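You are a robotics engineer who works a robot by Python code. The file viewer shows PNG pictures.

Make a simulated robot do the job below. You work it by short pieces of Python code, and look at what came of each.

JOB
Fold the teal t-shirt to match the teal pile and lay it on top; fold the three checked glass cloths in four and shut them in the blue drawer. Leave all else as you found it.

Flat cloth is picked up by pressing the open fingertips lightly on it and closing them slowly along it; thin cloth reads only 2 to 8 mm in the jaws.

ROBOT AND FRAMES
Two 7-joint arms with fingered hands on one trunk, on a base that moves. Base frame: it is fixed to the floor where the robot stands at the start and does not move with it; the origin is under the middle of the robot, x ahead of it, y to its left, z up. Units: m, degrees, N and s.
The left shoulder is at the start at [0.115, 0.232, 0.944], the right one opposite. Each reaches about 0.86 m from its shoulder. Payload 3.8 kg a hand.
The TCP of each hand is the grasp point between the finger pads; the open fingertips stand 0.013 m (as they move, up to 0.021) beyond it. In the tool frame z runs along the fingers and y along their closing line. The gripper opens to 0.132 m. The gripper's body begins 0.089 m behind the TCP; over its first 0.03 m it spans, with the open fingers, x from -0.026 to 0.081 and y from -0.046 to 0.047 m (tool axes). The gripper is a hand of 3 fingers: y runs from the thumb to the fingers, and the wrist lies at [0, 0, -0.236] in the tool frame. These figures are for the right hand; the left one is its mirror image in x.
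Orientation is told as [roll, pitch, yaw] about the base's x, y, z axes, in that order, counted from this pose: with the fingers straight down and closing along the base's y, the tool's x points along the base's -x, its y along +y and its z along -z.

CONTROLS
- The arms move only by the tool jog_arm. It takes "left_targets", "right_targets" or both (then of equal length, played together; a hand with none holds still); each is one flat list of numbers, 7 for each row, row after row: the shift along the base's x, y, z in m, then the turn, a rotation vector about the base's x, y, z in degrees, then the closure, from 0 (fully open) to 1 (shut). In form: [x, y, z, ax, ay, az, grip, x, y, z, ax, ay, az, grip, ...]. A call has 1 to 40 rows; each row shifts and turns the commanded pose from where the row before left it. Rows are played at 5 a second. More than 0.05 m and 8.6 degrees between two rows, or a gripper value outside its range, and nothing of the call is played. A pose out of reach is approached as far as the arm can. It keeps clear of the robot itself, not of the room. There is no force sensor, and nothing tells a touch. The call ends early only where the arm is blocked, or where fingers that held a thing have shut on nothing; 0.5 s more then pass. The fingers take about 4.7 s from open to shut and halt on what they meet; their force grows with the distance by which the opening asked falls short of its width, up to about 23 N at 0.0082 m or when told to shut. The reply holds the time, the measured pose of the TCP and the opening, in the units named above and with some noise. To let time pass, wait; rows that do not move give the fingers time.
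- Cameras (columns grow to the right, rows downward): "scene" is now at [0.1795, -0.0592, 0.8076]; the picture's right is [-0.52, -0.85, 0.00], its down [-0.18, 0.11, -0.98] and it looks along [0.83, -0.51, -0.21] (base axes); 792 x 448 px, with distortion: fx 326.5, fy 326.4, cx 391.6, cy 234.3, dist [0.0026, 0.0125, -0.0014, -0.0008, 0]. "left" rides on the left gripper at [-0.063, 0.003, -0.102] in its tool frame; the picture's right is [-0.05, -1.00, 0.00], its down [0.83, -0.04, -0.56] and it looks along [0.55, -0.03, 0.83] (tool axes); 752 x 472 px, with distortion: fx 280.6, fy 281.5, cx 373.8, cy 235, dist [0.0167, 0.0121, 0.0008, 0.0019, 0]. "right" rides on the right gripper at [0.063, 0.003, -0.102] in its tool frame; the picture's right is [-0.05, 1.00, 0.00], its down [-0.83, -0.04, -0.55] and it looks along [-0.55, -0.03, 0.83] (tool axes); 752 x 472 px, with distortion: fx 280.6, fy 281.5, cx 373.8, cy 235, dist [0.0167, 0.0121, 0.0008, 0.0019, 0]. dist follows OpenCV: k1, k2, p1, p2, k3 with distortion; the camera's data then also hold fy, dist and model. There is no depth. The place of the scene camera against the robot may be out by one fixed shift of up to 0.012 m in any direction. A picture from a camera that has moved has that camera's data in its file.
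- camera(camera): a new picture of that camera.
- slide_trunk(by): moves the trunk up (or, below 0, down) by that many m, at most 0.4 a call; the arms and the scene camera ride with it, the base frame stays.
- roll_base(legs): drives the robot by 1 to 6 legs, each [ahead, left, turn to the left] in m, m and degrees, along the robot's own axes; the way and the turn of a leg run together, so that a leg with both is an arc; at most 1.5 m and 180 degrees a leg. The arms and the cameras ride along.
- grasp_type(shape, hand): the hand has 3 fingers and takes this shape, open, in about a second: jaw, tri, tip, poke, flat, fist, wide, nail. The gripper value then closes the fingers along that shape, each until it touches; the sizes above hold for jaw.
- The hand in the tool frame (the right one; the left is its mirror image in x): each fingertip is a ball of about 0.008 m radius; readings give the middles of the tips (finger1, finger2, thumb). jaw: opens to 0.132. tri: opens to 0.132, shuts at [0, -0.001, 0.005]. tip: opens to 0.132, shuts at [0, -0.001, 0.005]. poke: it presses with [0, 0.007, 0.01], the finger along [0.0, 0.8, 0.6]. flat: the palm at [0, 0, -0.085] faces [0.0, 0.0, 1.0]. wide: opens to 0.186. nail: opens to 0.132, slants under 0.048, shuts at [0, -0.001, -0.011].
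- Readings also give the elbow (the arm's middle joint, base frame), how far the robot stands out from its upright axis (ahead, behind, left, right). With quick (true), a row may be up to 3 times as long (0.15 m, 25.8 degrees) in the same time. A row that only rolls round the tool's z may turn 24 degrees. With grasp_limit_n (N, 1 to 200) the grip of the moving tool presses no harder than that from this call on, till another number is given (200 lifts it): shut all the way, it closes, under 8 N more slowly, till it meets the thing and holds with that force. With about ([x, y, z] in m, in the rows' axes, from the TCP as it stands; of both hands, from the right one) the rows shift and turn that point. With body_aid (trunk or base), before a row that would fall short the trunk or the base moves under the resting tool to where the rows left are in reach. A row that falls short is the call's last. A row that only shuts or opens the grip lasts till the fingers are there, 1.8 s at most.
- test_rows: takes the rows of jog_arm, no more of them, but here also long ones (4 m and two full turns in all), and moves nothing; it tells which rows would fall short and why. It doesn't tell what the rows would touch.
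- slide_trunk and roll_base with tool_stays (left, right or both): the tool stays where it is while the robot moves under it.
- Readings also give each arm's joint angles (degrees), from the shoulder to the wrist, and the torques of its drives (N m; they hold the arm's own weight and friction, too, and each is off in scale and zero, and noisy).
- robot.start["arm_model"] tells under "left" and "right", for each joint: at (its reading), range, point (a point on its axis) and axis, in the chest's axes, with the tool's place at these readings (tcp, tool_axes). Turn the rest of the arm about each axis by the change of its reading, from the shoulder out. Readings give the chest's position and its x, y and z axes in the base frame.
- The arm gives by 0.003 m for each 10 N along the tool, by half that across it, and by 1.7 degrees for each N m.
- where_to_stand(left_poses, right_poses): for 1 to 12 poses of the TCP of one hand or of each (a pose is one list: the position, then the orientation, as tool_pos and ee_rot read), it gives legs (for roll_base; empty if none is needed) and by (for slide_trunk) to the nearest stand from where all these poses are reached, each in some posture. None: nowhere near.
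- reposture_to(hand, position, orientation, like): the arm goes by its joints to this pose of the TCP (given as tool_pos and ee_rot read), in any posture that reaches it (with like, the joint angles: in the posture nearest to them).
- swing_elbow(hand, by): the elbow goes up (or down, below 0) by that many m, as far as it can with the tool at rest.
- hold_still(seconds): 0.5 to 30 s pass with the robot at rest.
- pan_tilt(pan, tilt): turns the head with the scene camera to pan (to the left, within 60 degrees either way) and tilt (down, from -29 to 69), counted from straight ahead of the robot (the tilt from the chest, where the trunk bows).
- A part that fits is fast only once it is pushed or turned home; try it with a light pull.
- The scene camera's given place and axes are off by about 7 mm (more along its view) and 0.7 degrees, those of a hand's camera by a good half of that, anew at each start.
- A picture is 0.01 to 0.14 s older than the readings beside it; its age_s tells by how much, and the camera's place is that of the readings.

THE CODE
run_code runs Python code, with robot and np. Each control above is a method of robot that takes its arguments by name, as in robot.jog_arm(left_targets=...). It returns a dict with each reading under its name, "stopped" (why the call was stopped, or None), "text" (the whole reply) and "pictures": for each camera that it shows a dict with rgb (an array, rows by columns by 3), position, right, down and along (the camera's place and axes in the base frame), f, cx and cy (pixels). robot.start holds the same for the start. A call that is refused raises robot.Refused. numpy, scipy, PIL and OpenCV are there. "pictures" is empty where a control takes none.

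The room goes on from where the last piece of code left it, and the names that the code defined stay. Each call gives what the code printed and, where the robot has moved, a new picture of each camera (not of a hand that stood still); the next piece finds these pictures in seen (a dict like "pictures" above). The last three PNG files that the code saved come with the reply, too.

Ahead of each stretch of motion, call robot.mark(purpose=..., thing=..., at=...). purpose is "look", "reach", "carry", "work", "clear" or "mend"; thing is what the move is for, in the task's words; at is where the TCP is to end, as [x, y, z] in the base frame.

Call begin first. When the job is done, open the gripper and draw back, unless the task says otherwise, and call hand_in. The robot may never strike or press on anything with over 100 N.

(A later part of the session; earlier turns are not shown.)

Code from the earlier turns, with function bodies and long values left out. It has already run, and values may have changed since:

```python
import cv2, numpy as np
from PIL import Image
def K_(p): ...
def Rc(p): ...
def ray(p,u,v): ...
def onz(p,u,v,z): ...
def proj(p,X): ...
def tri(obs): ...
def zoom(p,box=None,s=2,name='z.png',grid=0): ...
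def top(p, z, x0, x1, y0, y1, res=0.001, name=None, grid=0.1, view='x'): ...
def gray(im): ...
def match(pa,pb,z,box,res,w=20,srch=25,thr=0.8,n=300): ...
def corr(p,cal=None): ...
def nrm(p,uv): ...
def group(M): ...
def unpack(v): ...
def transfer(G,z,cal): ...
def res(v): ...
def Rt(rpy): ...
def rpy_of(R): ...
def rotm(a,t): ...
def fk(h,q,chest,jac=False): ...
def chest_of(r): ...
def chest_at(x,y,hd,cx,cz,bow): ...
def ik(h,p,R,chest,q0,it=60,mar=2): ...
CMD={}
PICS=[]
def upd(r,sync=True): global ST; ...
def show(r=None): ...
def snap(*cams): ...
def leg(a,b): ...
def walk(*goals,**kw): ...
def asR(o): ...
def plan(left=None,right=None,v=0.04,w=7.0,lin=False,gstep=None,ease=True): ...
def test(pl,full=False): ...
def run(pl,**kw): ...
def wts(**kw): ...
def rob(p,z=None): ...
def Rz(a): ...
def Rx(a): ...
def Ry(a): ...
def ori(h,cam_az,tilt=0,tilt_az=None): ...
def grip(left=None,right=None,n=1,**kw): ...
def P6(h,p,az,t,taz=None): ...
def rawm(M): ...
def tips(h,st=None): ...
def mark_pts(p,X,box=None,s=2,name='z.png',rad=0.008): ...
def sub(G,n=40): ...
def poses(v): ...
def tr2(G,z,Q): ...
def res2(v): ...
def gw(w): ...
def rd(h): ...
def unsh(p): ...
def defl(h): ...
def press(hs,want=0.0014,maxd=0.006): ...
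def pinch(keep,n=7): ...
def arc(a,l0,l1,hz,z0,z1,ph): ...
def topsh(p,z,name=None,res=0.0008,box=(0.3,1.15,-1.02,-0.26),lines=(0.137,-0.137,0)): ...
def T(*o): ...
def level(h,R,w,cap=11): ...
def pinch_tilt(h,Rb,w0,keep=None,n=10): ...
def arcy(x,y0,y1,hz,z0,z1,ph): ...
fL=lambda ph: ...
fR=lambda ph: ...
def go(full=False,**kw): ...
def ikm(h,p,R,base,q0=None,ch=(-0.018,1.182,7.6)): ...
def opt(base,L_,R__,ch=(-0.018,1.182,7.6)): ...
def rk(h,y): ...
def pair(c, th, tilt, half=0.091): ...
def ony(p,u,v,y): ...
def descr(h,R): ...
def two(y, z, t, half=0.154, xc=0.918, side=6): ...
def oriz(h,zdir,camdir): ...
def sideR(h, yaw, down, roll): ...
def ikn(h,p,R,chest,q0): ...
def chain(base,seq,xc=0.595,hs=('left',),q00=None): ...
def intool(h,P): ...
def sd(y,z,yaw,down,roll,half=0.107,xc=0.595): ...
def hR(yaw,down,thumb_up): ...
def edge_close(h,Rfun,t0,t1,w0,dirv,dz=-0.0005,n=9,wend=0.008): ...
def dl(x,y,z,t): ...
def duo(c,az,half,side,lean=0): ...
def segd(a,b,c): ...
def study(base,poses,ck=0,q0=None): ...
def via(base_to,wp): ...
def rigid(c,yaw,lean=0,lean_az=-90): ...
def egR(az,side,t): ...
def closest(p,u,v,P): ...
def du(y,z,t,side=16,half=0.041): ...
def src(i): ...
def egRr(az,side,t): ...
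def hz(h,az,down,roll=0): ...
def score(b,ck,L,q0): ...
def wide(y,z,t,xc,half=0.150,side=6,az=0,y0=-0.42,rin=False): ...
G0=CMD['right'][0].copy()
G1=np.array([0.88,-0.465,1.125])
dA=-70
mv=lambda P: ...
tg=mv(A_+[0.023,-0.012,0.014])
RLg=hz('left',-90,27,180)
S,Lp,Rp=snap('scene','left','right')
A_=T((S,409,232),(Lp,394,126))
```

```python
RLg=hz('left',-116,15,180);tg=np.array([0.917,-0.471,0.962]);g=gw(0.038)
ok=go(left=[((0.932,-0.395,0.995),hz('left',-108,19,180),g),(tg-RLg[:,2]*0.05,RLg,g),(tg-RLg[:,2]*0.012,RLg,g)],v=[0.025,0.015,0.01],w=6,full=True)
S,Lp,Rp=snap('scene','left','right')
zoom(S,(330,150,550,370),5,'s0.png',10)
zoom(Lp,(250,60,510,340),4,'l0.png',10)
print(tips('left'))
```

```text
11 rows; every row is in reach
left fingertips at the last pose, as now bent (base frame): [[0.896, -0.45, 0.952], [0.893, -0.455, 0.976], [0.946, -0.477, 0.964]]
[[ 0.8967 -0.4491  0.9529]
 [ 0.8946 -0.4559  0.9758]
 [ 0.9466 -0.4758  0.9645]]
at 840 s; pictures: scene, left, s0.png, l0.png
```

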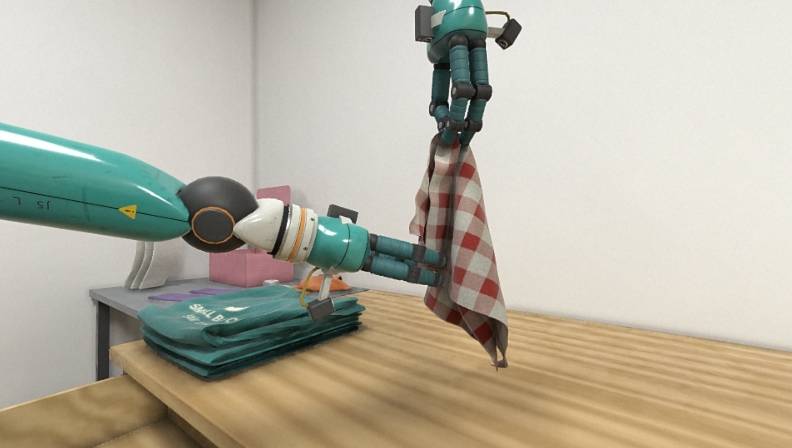

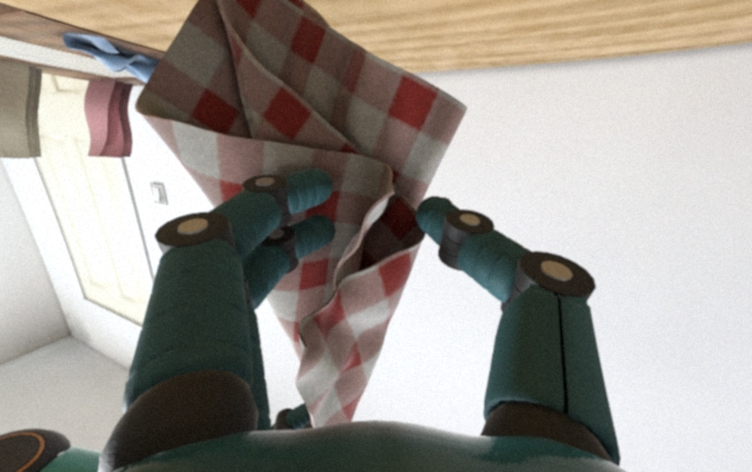

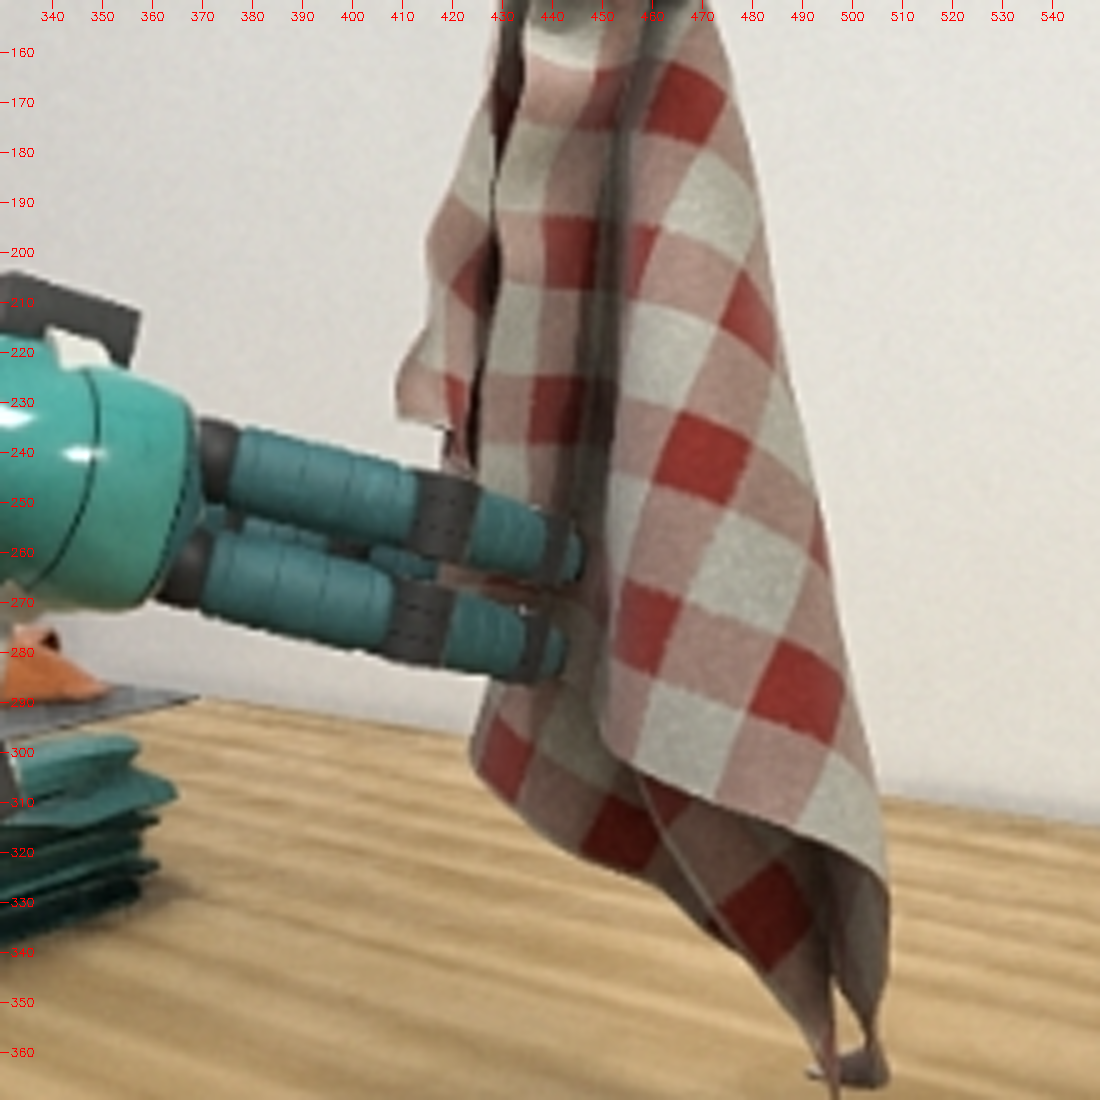

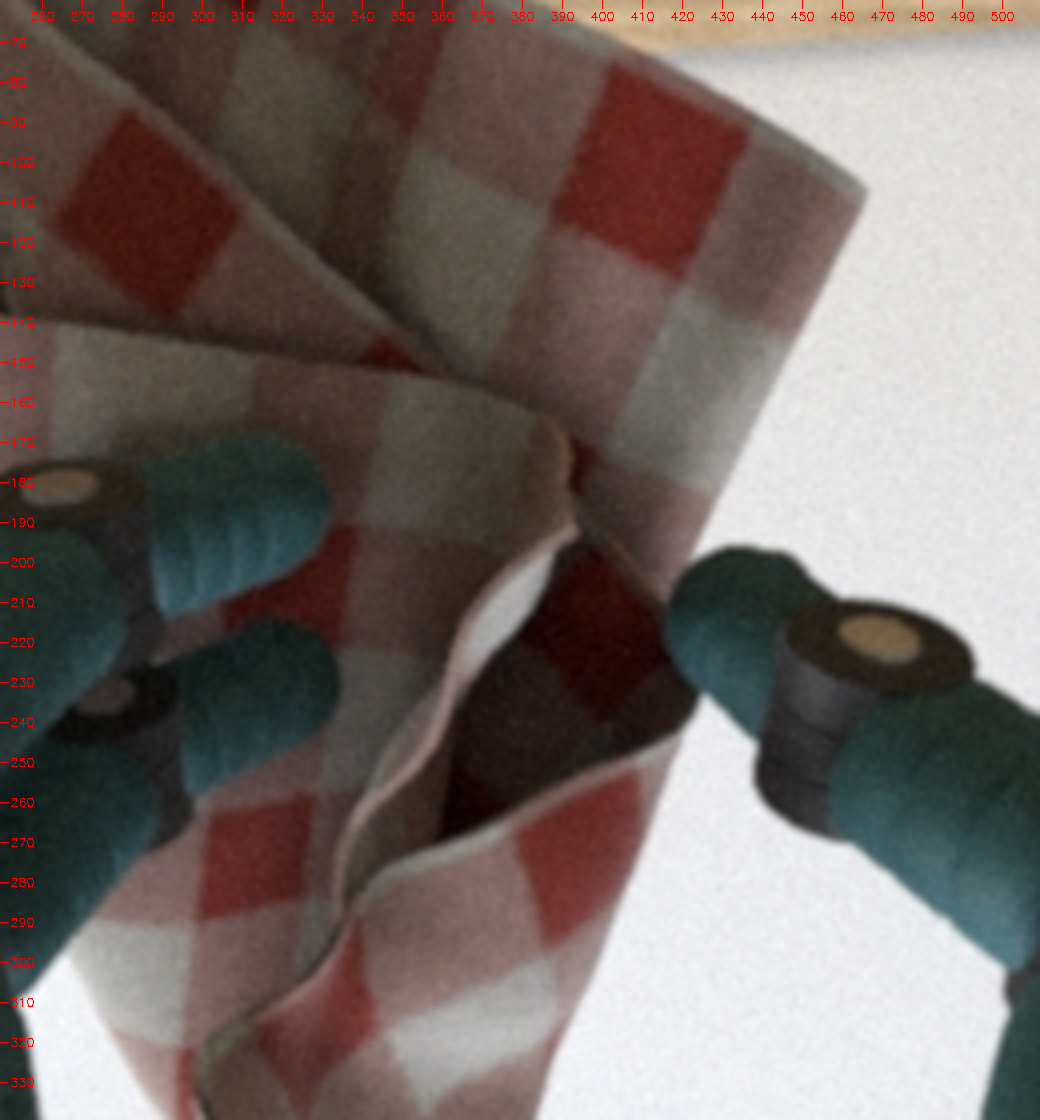

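```python
L0=corr(PICS[-5]);print(L0['cam'])
for nm,u0,u1 in [('B',(441,44),(393,191)),('row1/2',(420,52),(391,172)),('row2/3',(406,55),(385,163)),('row3/4',(382,46),(346,152)),('col1/2',(421,70),(361,227)),('col2/3',(413,87),(355,245)),('Tbend',(435,106),(424,234))]:
    X,e=tri([(L0,*u0),(Lp,*u1)]);print(nm,np.round(X,4),intool('left',X),np.round(np.abs(e).max(),1))
```

```text
left
B [ 0.9382 -0.4479  0.9507] [-0.0187 -0.0087 -0.0134] 0.2
row1/2 [ 0.9288 -0.4682  0.9459] [-0.0175 -0.0091  0.0094] 0.2
row2/3 [ 0.9207 -0.4795  0.943 ] [-0.0168 -0.0067  0.0234] 0.6
row3/4 [ 0.9022 -0.4746  0.9394] [-0.0192  0.0121  0.0279] 1.0
col1/2 [ 0.9262 -0.4458  0.9667] [-0.0023  0.003  -0.0143] 0.7
col2/3 [ 0.9223 -0.448   0.976 ] [ 0.0076  0.0056 -0.0132] 0.4
Tbend [ 0.9441 -0.4801  0.9764] [ 0.013  -0.0281  0.0054] 0.3
at 840 s; pictures: none, as the robot has not moved
```

```python
p=CMD['left'][0]+RLg@np.array([0.0005,-0.002,0.0075])
ok=go(left=[(p,None,gw(0.016))],v=0.003,gstep=0.06,ease=False)
L1=snap('left')
grip(left=1.0,n=3);grip(left=1.0,n=2);rd('left')
S,Lp,Rp=snap('scene','left','right')
Image.fromarray(np.hstack([x['rgb'][100:340,270:490] for x in(L1,Lp)])).resize((1760,960),Image.BICUBIC).save('l0.png')
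```

```text
left cmd [ 0.9206 -0.4681  0.9636] meas [0.9211, -0.4679, 0.9637] [-0.3, 75.0, 63.8] w 0.0035 tq [10.79, 5.43, 8.7, -0.27, 0.14, -0.82, -0.04] tips [[-0.0116, 0.0046, 0.003], [0.0123, 0.006, 0.003], [0.0001, -0.0038, 0.0007]]
at 844 s; pictures: scene, left, l0.png
```

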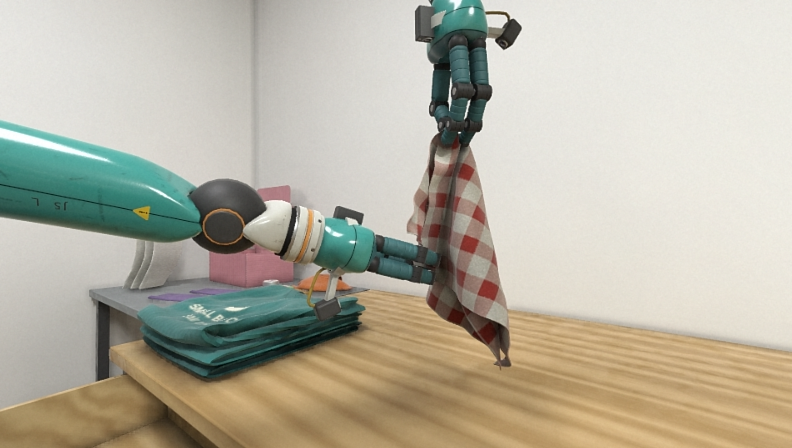

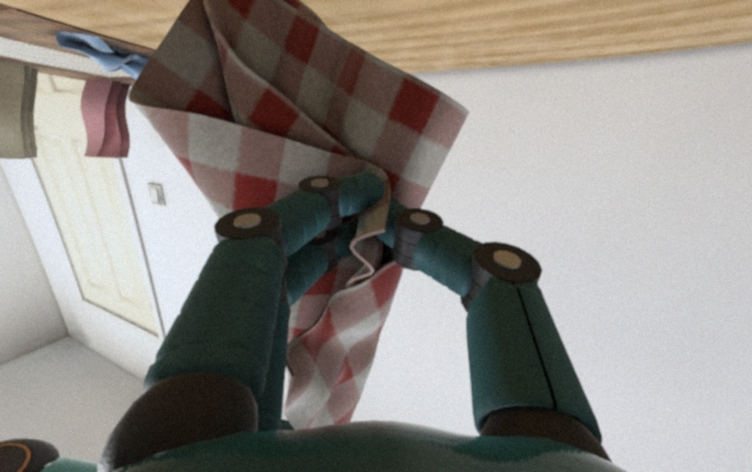

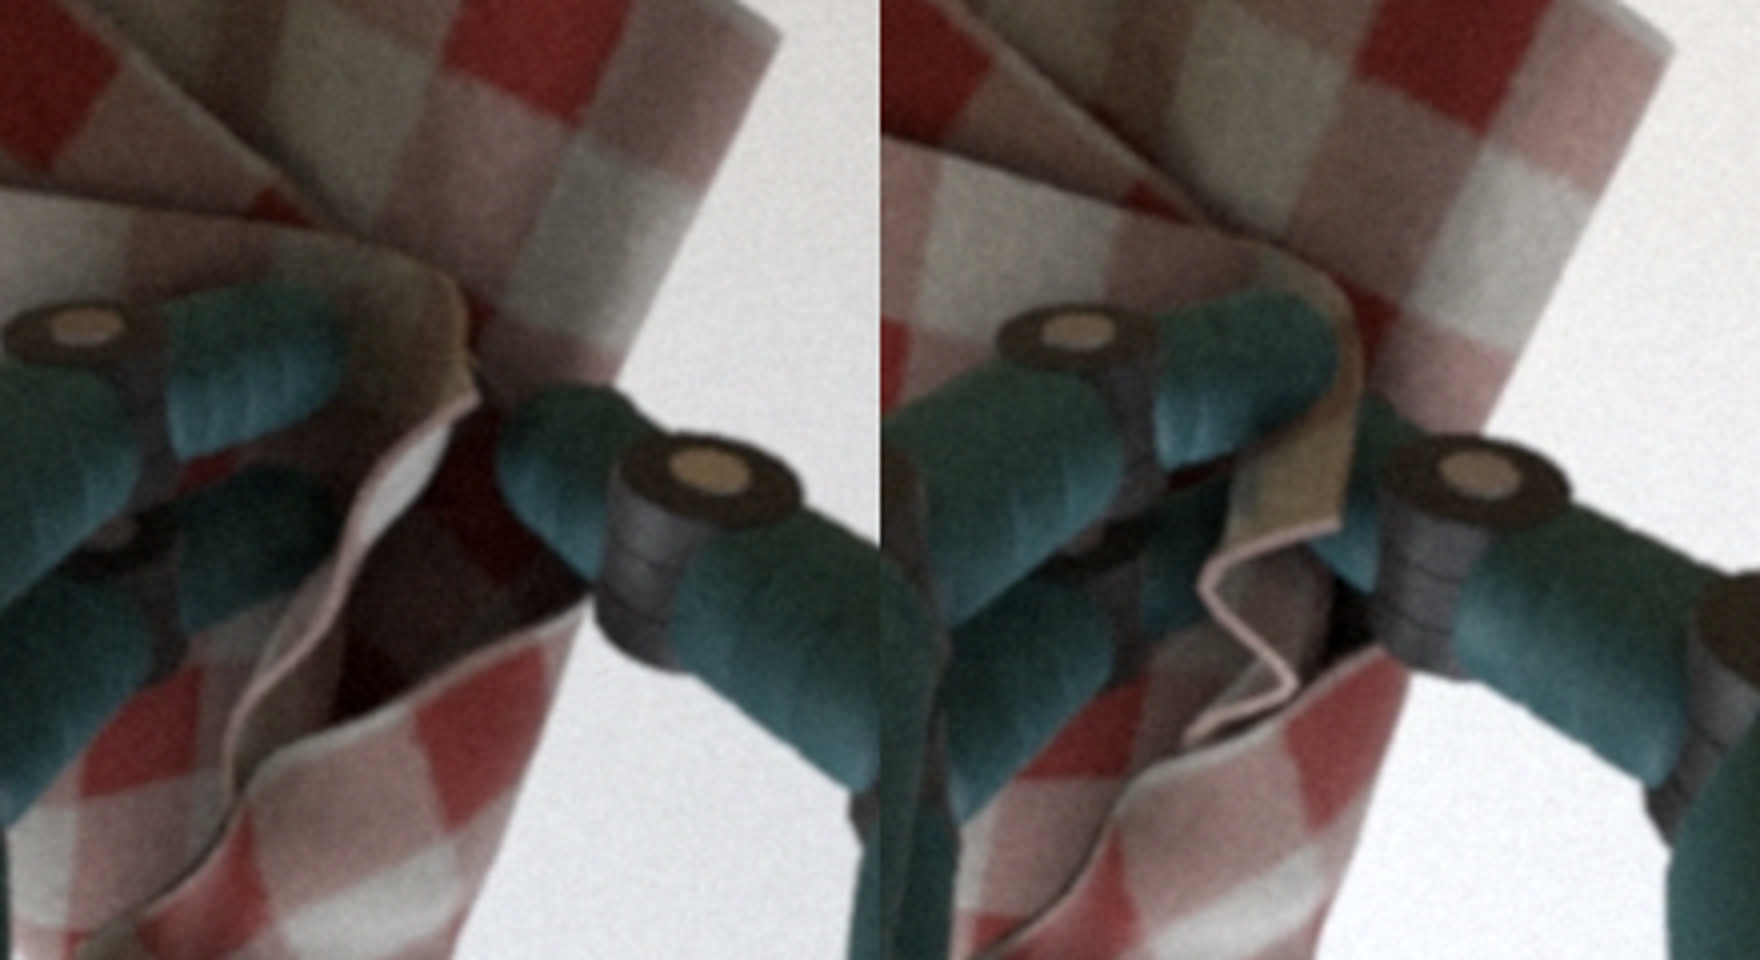

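```python
robot.mark(purpose='mend',thing='red checked glass cloth: hang it from the one corner',at=[0.95,-0.44,1.27])
ok=go(left=[((0.945,-0.41,0.995),egR(58,62,0)),((0.985,-0.385,1.07),egR(42,32,0)),((0.99,-0.40,1.15),egR(25,5,0))],
      right=[((0.875,-0.465,1.125),),((0.865,-0.46,1.12),ori('right',235,10,0)),((0.855,-0.455,1.11),ori('right',235,16,20))],v=0.022,w=7,full=True)
rd('left')
S,Lp,Rp=snap('scene','left','right')
```

```text
14 rows; every row is in reach
left fingertips at the last pose, as now bent (base frame): [[0.999, -0.392, 1.146], [0.976, -0.4, 1.148], [0.992, -0.404, 1.149]]
right fingertips at the last pose, as now bent (base frame): [[0.845, -0.461, 1.104], [0.857, -0.441, 1.108], [0.859, -0.458, 1.11]]
left cmd [ 0.99 -0.4   1.15] meas [0.9898, -0.4002, 1.1503] [0.0, 5.1, 24.9] w 0.0035 tq [13.51, 4.9, 4.44, -0.54, 0.04, -0.05, 0.08] tips [[-0.0118, 0.0024, 0.0024], [0.0118, 0.0059, 0.0047], [0.0001, -0.0038, 0.0007]]
at 848 s; pictures: scene, right, left
```

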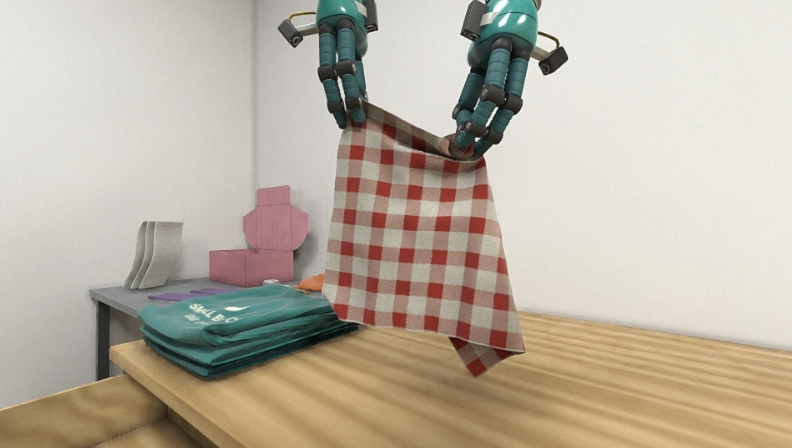

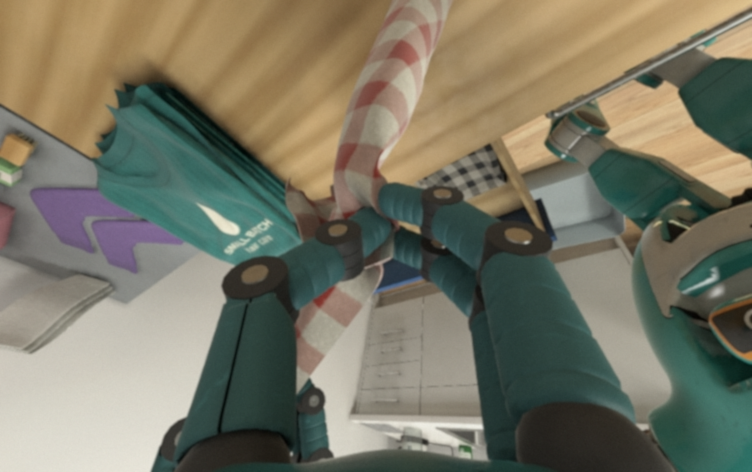

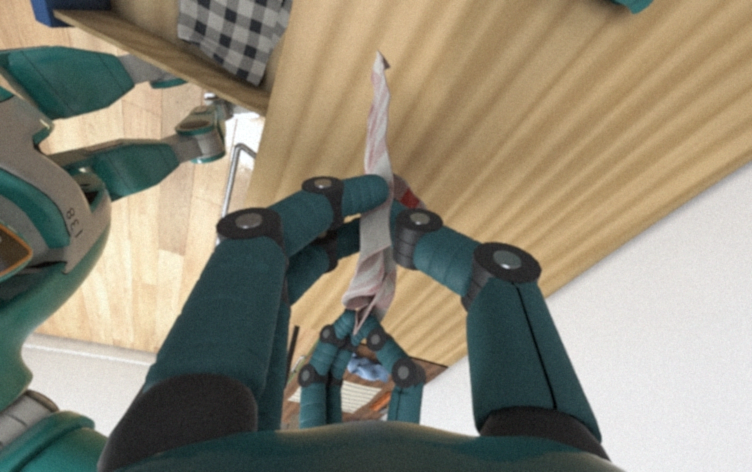

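```python
g=gw(0.04)
ok=go(left=[((0.975,-0.415,1.185),ori('left',25,10,15)),((0.965,-0.43,1.235),ori('left',25,25,10)),((0.95,-0.45,1.27),ori('left',25,38,5))],
      right=[((0.862,-0.455,1.09),ori('right',245,20,30),gw(0.028)),((0.815,-0.445,1.09),ori('right',280,28,-5),g),((0.78,-0.43,1.05),hz('right',-15,42),g)],v=0.02,w=7,gstep=0.04,full=True)
upd(robot.hold_still(seconds=1.0),sync=False)
rd('left');show()
S,Lp,Rp=snap('scene','left','right')
```

```text
23 rows; left hand would fall short: row 6, 7, 8, 9, 10, 11, 13, 15, 17, 19 (row 6: joint 3 at its end (1 is at the shoulder); short by 0.009 m and 3.0 degrees; no clear posture reaches the last pose from here; it does with the base 0.141 m ahead and -0.141 to the left; it does with the tool turned by [-21.0, -12.0, -17.0] degrees about the base axes; with body_aid the robot looks for a place from which the rows are in reach)
left fingertips at the last pose, as now bent (base frame): [[0.959, -0.444, 1.275], [0.942, -0.45, 1.259], [0.952, -0.454, 1.27]]
right fingertips at the last pose, as now bent (base frame): [[0.789, -0.438, 1.058], [0.774, -0.435, 1.039], [0.782, -0.425, 1.05]]
NOT RUN: left hand would fall short: row 6, 7, 8, 9, 10, 11, 13, 15, 17, 19 (row 6: joint 3 at its end (1 is at the shoulder); short by 0.009 m and 3.0 degrees; no clear posture reaches the last pose from here; it does with the base 0.141 m ahead and -0.141 to the left; it does with the tool turned by [-21.0, -12.0, -17.0] degrees about the base axes; with body_aid the robot looks for a place from which the rows are in reach)
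left fingertips at the last pose, as now bent (base frame): [[0.959, -0.444, 1.275], [0.942, -0.45, 1.259], [0.952, -0.454, 1.27]]
right fingertips at the last pose, as now bent (base frame): [[0.789, -0.438, 1.058], [0.774, -0.435, 1.039], [0.782, -0.425, 1.05]]
left cmd [ 0.99 -0.4   1.15] meas [0.9899, -0.4003, 1.1501] [-0.1, 5.1, 24.9] w 0.0035 tq [13.64, 4.44, 4.17, -0.98, 0.12, 0.04, 0.06] tips [[-0.0118, 0.0024, 0.0024], [0.0118, 0.0059, 0.0047], [0.0001, -0.0038, 0.0007]]
left [0.9899, -0.4003, 1.1501] [-0.1, 5.1, 24.9] w 0.0035 q [135.5, 37.4, -77.5, 38.4, -71.6, 109.7, 28.1] elb [0.9869, -0.117, 1.2672]
right [0.8549, -0.4552, 1.1111] [-9.1, -13.0, 56.2] w 0.0034 q [123.5, 45.2, -61.9, 65.9, -74.9, 98.5, 30.6] elb [0.527, -0.4197, 1.2201]
t 851.4 base [0.5816, 0.0598, -57.7] out [0.66, 0.28, 0.31, 0.38] chest [0.5995, 0.036, 1.1092] bow 22.8 trunk [-0.407, 0.074]
at 851 s; pictures: scene
```

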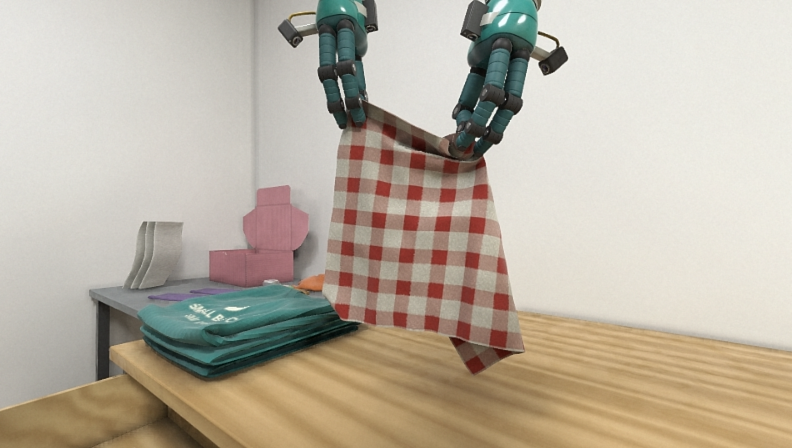

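```python
Lw=[((0.972,-0.385,1.18),ori('left',22,10,-10)),((0.95,-0.385,1.225),ori('left',15,26,-10)),((0.935,-0.40,1.26),ori('left',10,40,-10))]
Rw=[((0.858,-0.44,1.09),ori('right',245,20,30),gw(0.028)),((0.81,-0.435,1.09),ori('right',280,28,-5),g),((0.78,-0.425,1.05),hz('right',-15,48),g)]
ok=go(left=Lw,right=Rw,v=0.02,w=7,gstep=0.04,full=True)
if ok: upd(robot.hold_still(seconds=1.0),sync=False)
rd('left');show()
S,Lp,Rp=snap('scene','left','right')
```

```text
22 rows; every row is in reach
left fingertips at the last pose, as now bent (base frame): [[0.945, -0.396, 1.266], [0.928, -0.397, 1.249], [0.936, -0.404, 1.26]]
right fingertips at the last pose, as now bent (base frame): [[0.789, -0.433, 1.056], [0.772, -0.43, 1.04], [0.782, -0.42, 1.05]]
left cmd [ 0.935 -0.4    1.26 ] meas [0.9352, -0.4, 1.26] [-16.2, -37.4, 15.6] w 0.0034 tq [11.34, 6.75, 3.34, -2.72, -0.56, 0.12, -0.01] tips [[-0.0116, 0.0022, 0.0008], [0.0118, 0.0059, 0.0047], [0.0001, -0.0038, 0.0007]]
left [0.9352, -0.4, 1.26] [-16.2, -37.4, 15.6] w 0.0034 q [155.4, 26.4, -93.9, 49.9, -89.3, 112.1, 21.9] elb [0.8891, -0.1111, 1.341]
right [0.7798, -0.4243, 1.0504] [0.1, 42.1, 165.0] w 0.0384 q [99.5, 75.4, -50.8, 124.1, -96.9, 66.1, -55.8] elb [0.341, -0.439, 1.1567]
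t 857.2 base [0.5816, 0.0598, -57.7] out [0.61, 0.28, 0.3, 0.54] chest [0.5998, 0.0354, 1.1078] bow 22.9 trunk [-0.407, 0.074]
at 858 s; pictures: scene, right, left
```

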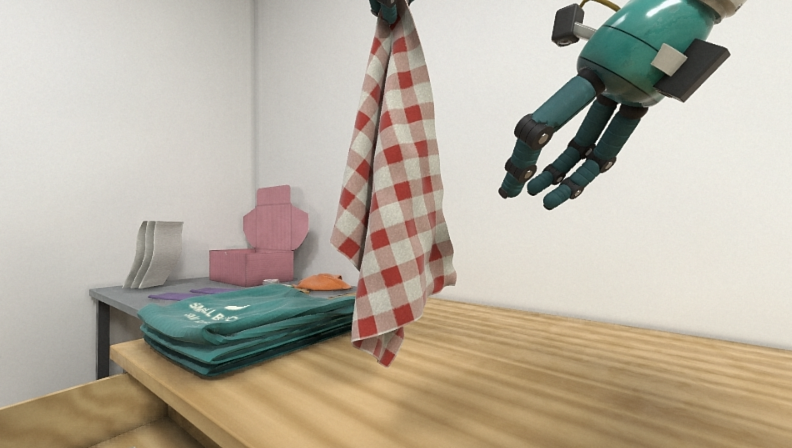

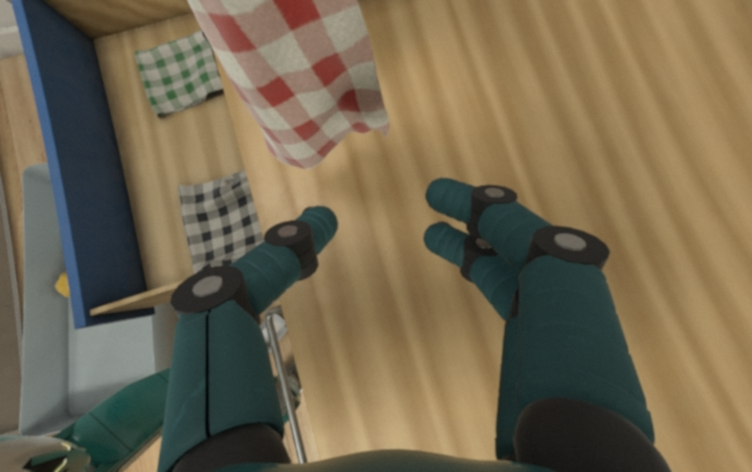

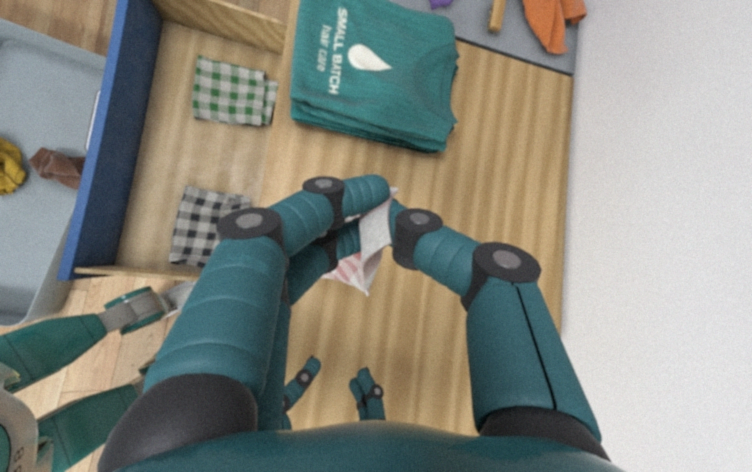

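```python
zoom(S,(310,150,480,380),5,'s0.png',10)
zoom(Rp,(220,0,420,190),5,'r0.png',10)
```

```text
at 858 s; pictures: s0.png, r0.png
```

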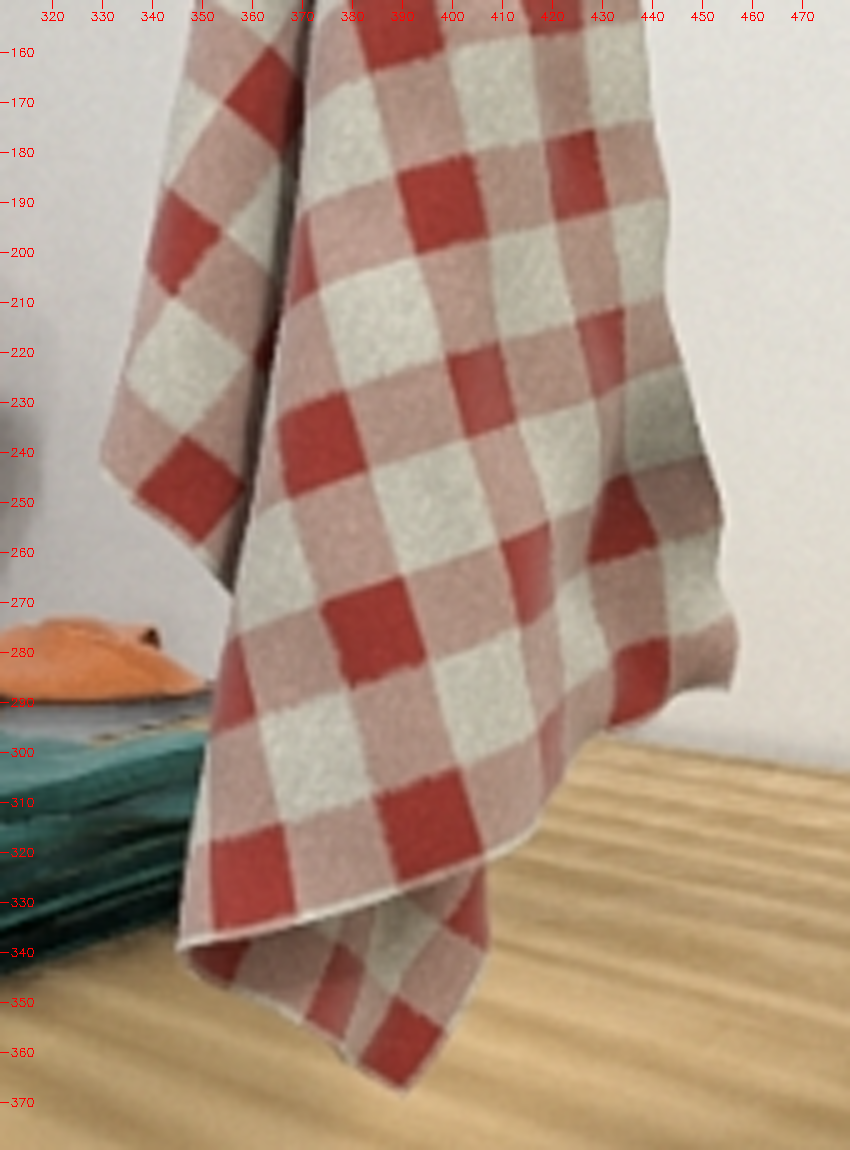

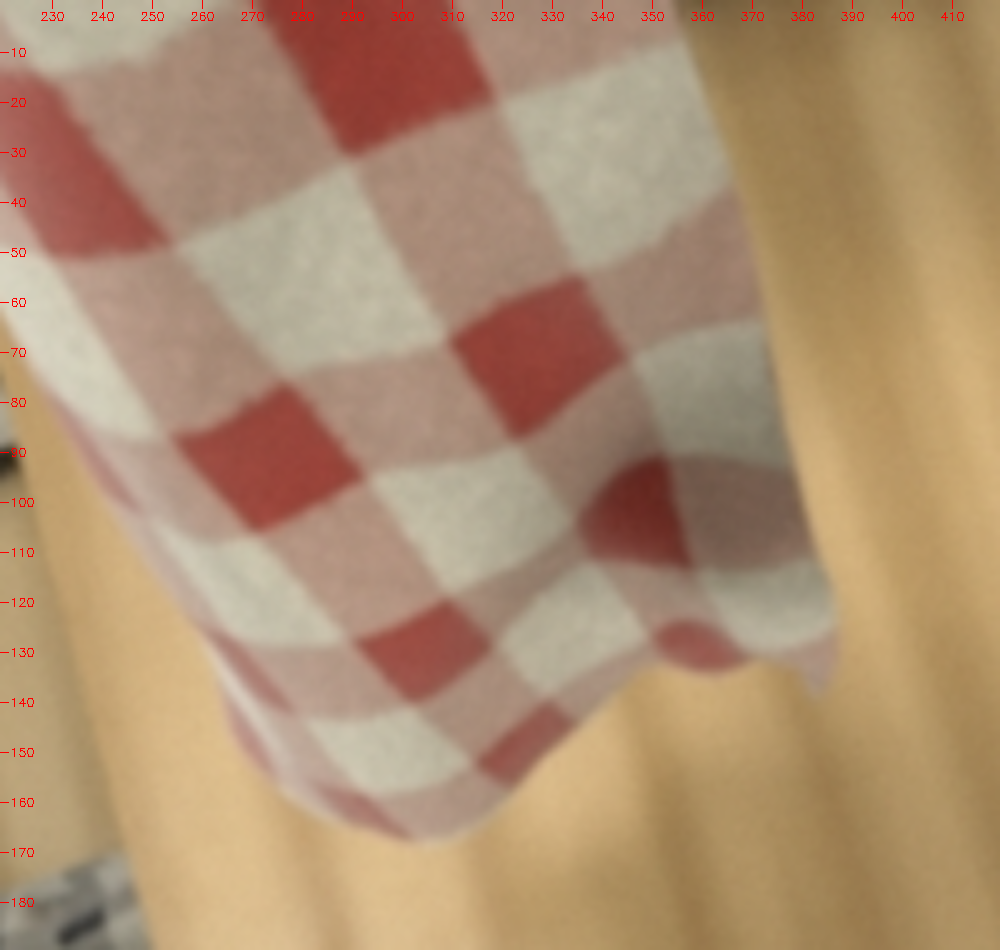

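```python
print('A');A_=T((S,456,288),(Rp,384,139))
print('row1/2');a1=T((S,444,289),(Rp,370,131))
print('row2/3');a2=T((S,432,295),(Rp,350,133))
print('row3/4');a3=T((S,423,304),(Rp,335,144))
print('row4/5');a4=T((S,418,315),(Rp,321,158))
print('col1/2');k1=T((S,456,272),(Rp,387,125))
print('col2/3');k2=T((S,454,256),(Rp,383,111))
print('col3/4');k3=T((S,451,239),(Rp,379,93))
print('in 11');i1=T((S,443,276),(Rp,363,125))
print('in 22');i2=T((S,427,262),(Rp,336,111))
print('bend');T((S,345,339),(Rp,272,152))
```

```text
A
[ 0.8673 -0.4538  0.9474] sh [0.5014 0.0106] [[-0.6, -0.3], [0.5, 0.7]]
row1/2
[ 0.8784 -0.4447  0.9464] sh [0.5125 0.0196] [[-0.8, -0.4], [0.8, 1.0]]
row2/3
[ 0.8847 -0.4278  0.9413] sh [0.5189 0.0364] [[-1.0, -0.5], [0.9, 1.1]]
row3/4
[ 0.8848 -0.4114  0.9333] sh [0.5191 0.0529] [[0.2, 0.1], [-0.2, -0.3]]
row4/5
[ 0.8801 -0.3944  0.9253] sh [0.5145 0.0699] [[0.5, 0.3], [-0.4, -0.5]]
col1/2
[ 0.869  -0.4568  0.9656] sh [0.5031 0.0076] [[-0.7, -0.3], [0.6, 0.9]]
col2/3
[ 0.8703 -0.4539  0.9846] sh [0.5044 0.0105] [[-0.7, -0.3], [0.7, 1.0]]
col3/4
[ 0.8725 -0.4513  1.0042] sh [0.5066 0.013 ] [[-0.2, -0.1], [0.2, 0.3]]
in 11
[ 0.8768 -0.439   0.9623] sh [0.5109 0.0253] [[-0.9, -0.4], [0.8, 1.1]]
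in 22
[ 0.8861 -0.4208  0.9787] sh [0.5204 0.0435] [[-0.0, -0.0], [0.0, 0.0]]
bend
[ 0.9223 -0.34    0.9013] sh [0.557  0.1241] [[7.5, 4.9], [-7.1, -6.2]]
at 858 s; pictures: none, as the robot has not moved
```

```python
robot.mark(purpose='mend',thing='red checked glass cloth: second corner for the right hand',at=[0.895,-0.42,0.966])
G0=CMD['left'][0].copy();G1=np.array([0.955,-0.44,1.26]);dA=-50
mv=lambda P:G1+Rz(dA)@(np.array(P)-G0)
tg=mv([0.879,-0.436,0.966]);print('A',mv(A_),'target',tg)
RRg=hz('right',4,26);g=gw(0.04)
ok=go(left=[(G1,Rz(dA)@CMD['left'][1]),()],
      right=[((0.785,-0.428,1.02),hz('right',-3,33),g),(tg-RRg[:,2]*0.065,RRg,g)],v=0.015,w=6,full=True)
upd(robot.hold_still(seconds=0.8),sync=False)
S,Lp,Rp=snap('scene','left','right')
zoom(S,(330,150,560,380),5,'s0.png',10)
zoom(Rp,(270,0,490,280),4,'r0.png',10)
```

```text
A [ 0.8703 -0.4227  0.9474] target [ 0.8914 -0.4202  0.966 ]
13 rows; every row is in reach
left fingertips at the last pose, as now bent (base frame): [[0.965, -0.445, 1.266], [0.953, -0.433, 1.249], [0.953, -0.444, 1.26]]
right fingertips at the last pose, as now bent (base frame): [[0.846, -0.451, 1.003], [0.835, -0.452, 0.982], [0.835, -0.395, 0.993]]
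at 862 s; pictures: scene, right, left, s0.png, r0.png
```

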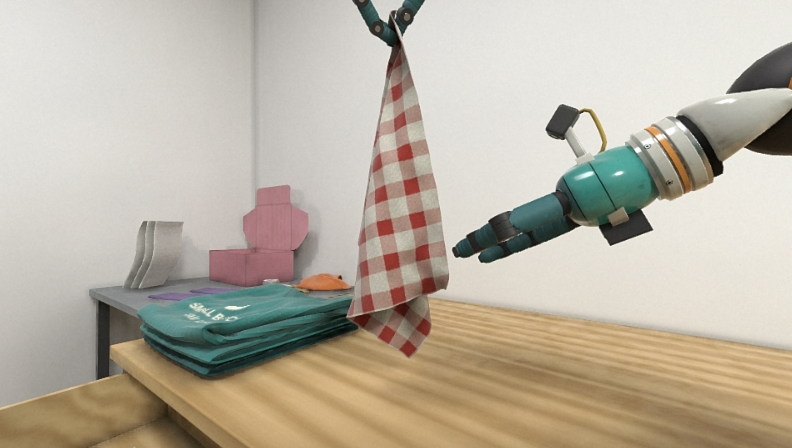

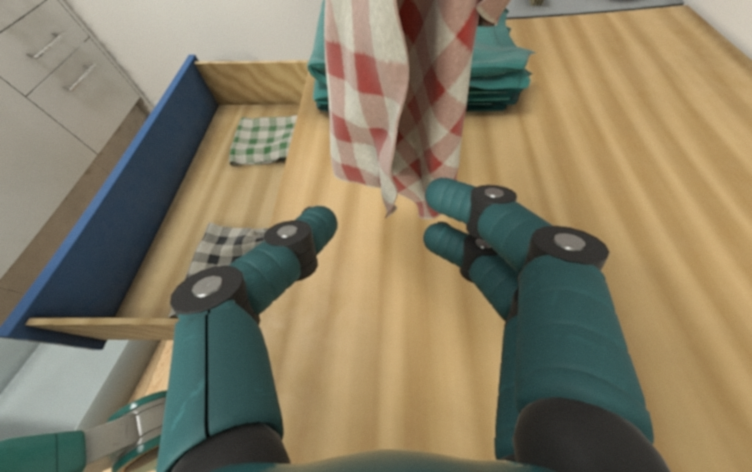

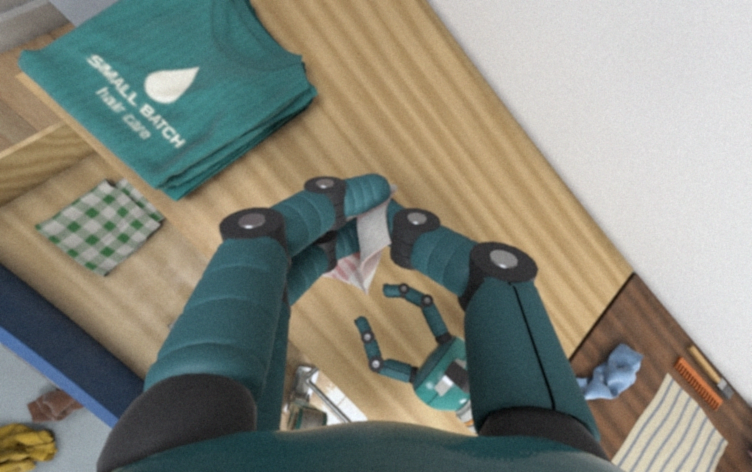

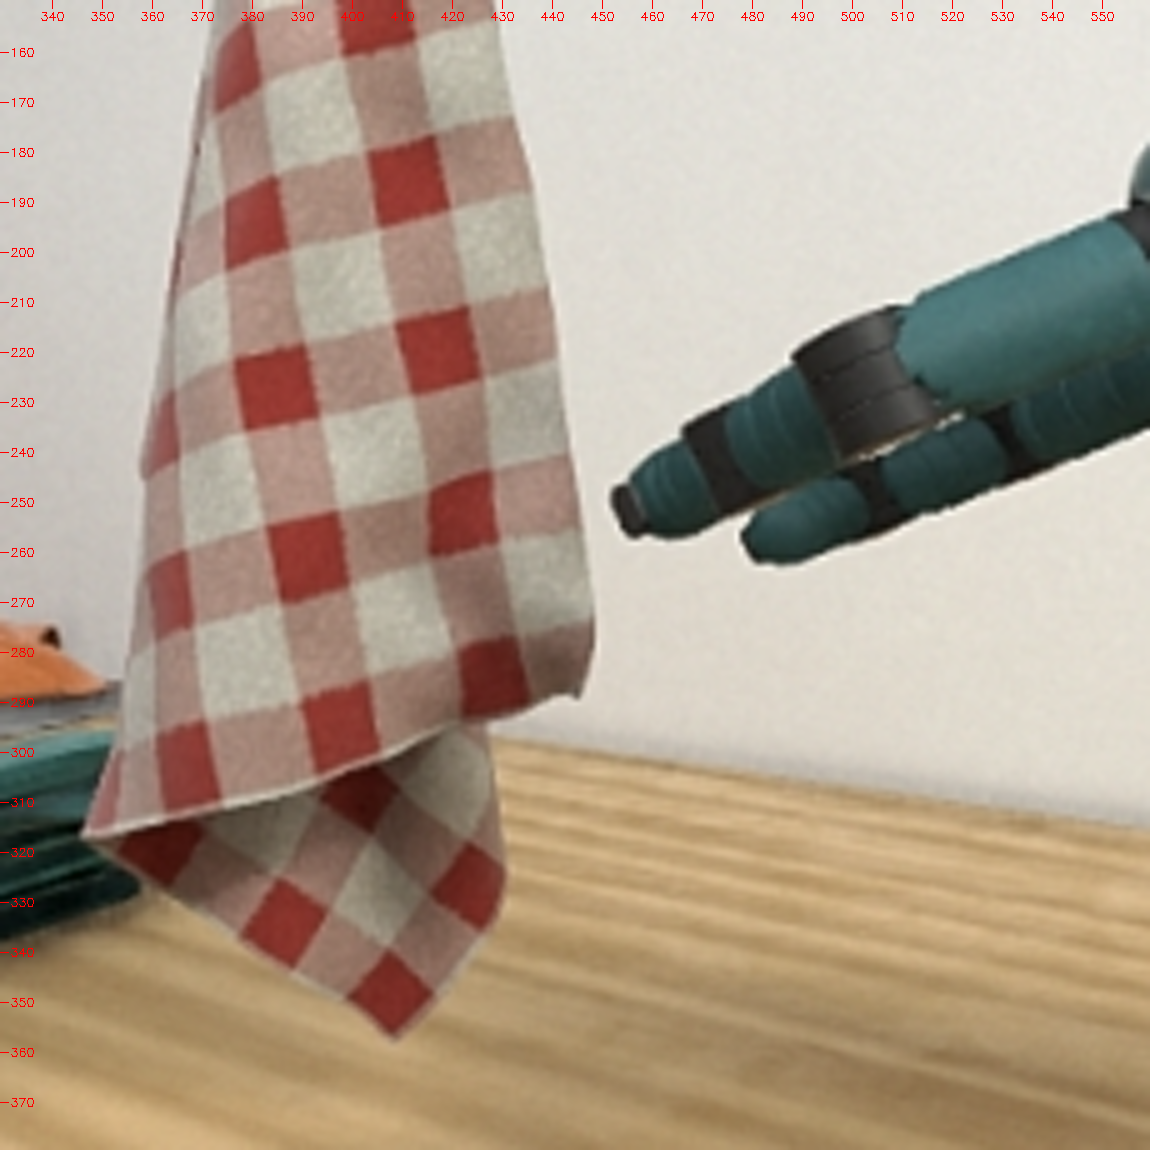

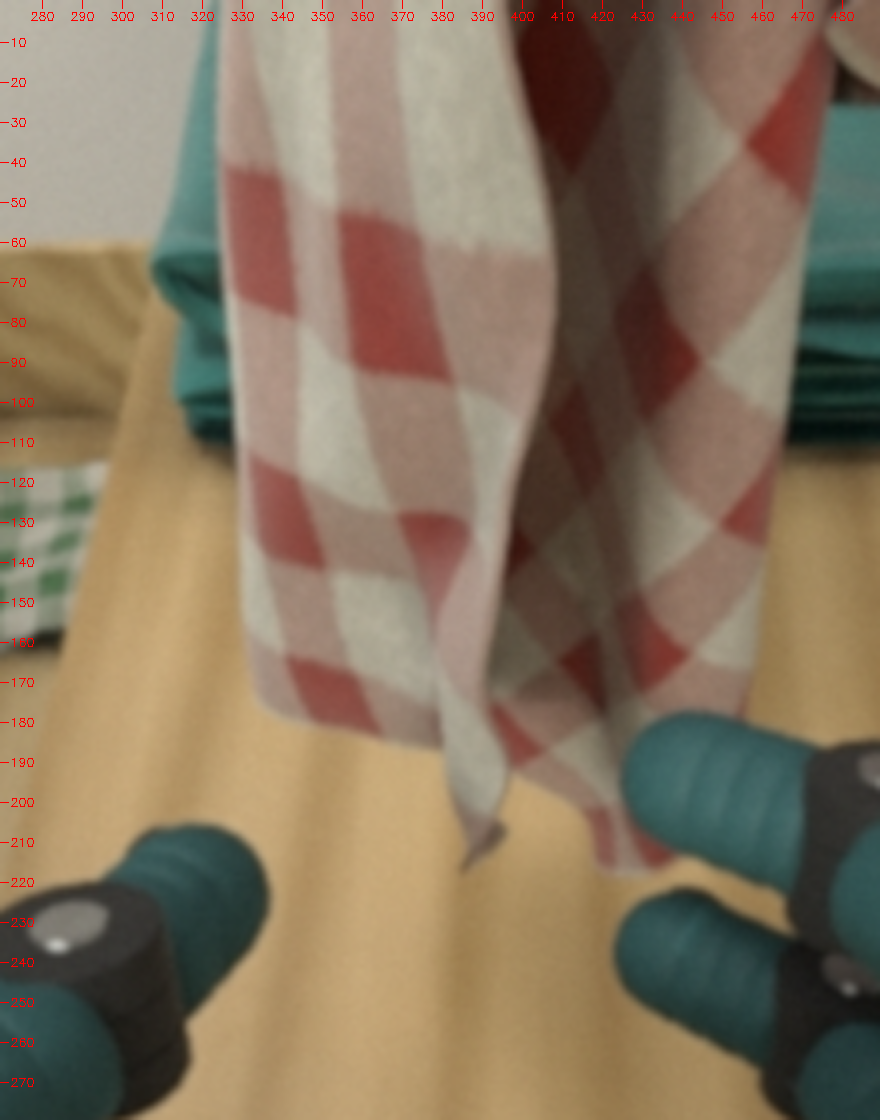

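```python
A_=T((S,445,289),(Rp,385,217));k1=T((S,448,274),(Rp,387,205));k2=T((S,446,256),(Rp,390,172));k3=T((S,444,240),(Rp,396,138));i2=T((S,415,262),(Rp,374,145))
for P in (A_,k1,k2,k3,i2): print(np.round(RRg.T@(P-tg),4))
```

```text
[ 0.8661 -0.4246  0.9506] sh [0.5003 0.0398] [[-0.5, -0.4], [0.3, 1.0]]
[ 0.8635 -0.426   0.9671] sh [0.4977 0.0384] [[-0.6, -0.4], [0.4, 1.3]]
[ 0.8686 -0.4281  0.9875] sh [0.5028 0.0363] [[-1.8, -1.5], [1.4, 4.5]]
[ 0.8731 -0.4311  1.0056] sh [0.5073 0.0333] [[-2.0, -2.0], [1.9, 6.4]]
[ 0.9007 -0.4174  0.9788] sh [0.535  0.0468] [[-0.7, -0.7], [0.5, 1.7]]
[-0.0251  0.0026 -0.0162]
[-0.0114  0.0038 -0.0259]
[ 0.0091  0.0063 -0.0304]
[ 0.0272  0.0095 -0.0345]
[ 0.0156 -0.0022  0.0029]
at 862 s; pictures: none, as the robot has not moved
```

```python
p=tg+RRg@np.array([-0.001,0.002,-0.005])
ok=go(right=[(p-RRg[:,2]*0.012,None,gw(0.036)),(p,None,gw(0.026))],v=[0.014,0.006],full=True)
R1=snap('right')
if ok: grip(right=1.0,n=5);grip(right=1.0,n=2);rd('right')
S,Lp,Rp=snap('scene','left','right')
Image.fromarray(np.hstack([x['rgb'][80:340,270:490] for x in(R1,Rp)])).resize((1760,1040),Image.BICUBIC).save('r0.png')
zoom(S,(330,150,560,380),4,'s0.png',10)
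```

```text
7 rows; every row is in reach
right fingertips at the last pose, as now bent (base frame): [[0.899, -0.449, 0.976], [0.889, -0.45, 0.954], [0.888, -0.393, 0.966]]
right cmd [ 0.8866 -0.4226  0.9673] meas [0.8865, -0.4222, 0.9678] [0.5, 64.2, -175.7] w 0.0034 tq [16.6, 5.76, 5.96, 1.72, -0.18, -1.11, 0.11] tips [[0.0126, 0.0053, 0.0027], [-0.0123, 0.0052, 0.0032], [-0.0009, -0.0043, 0.0015]]
at 867 s; pictures: scene, right, r0.png, s0.png
```

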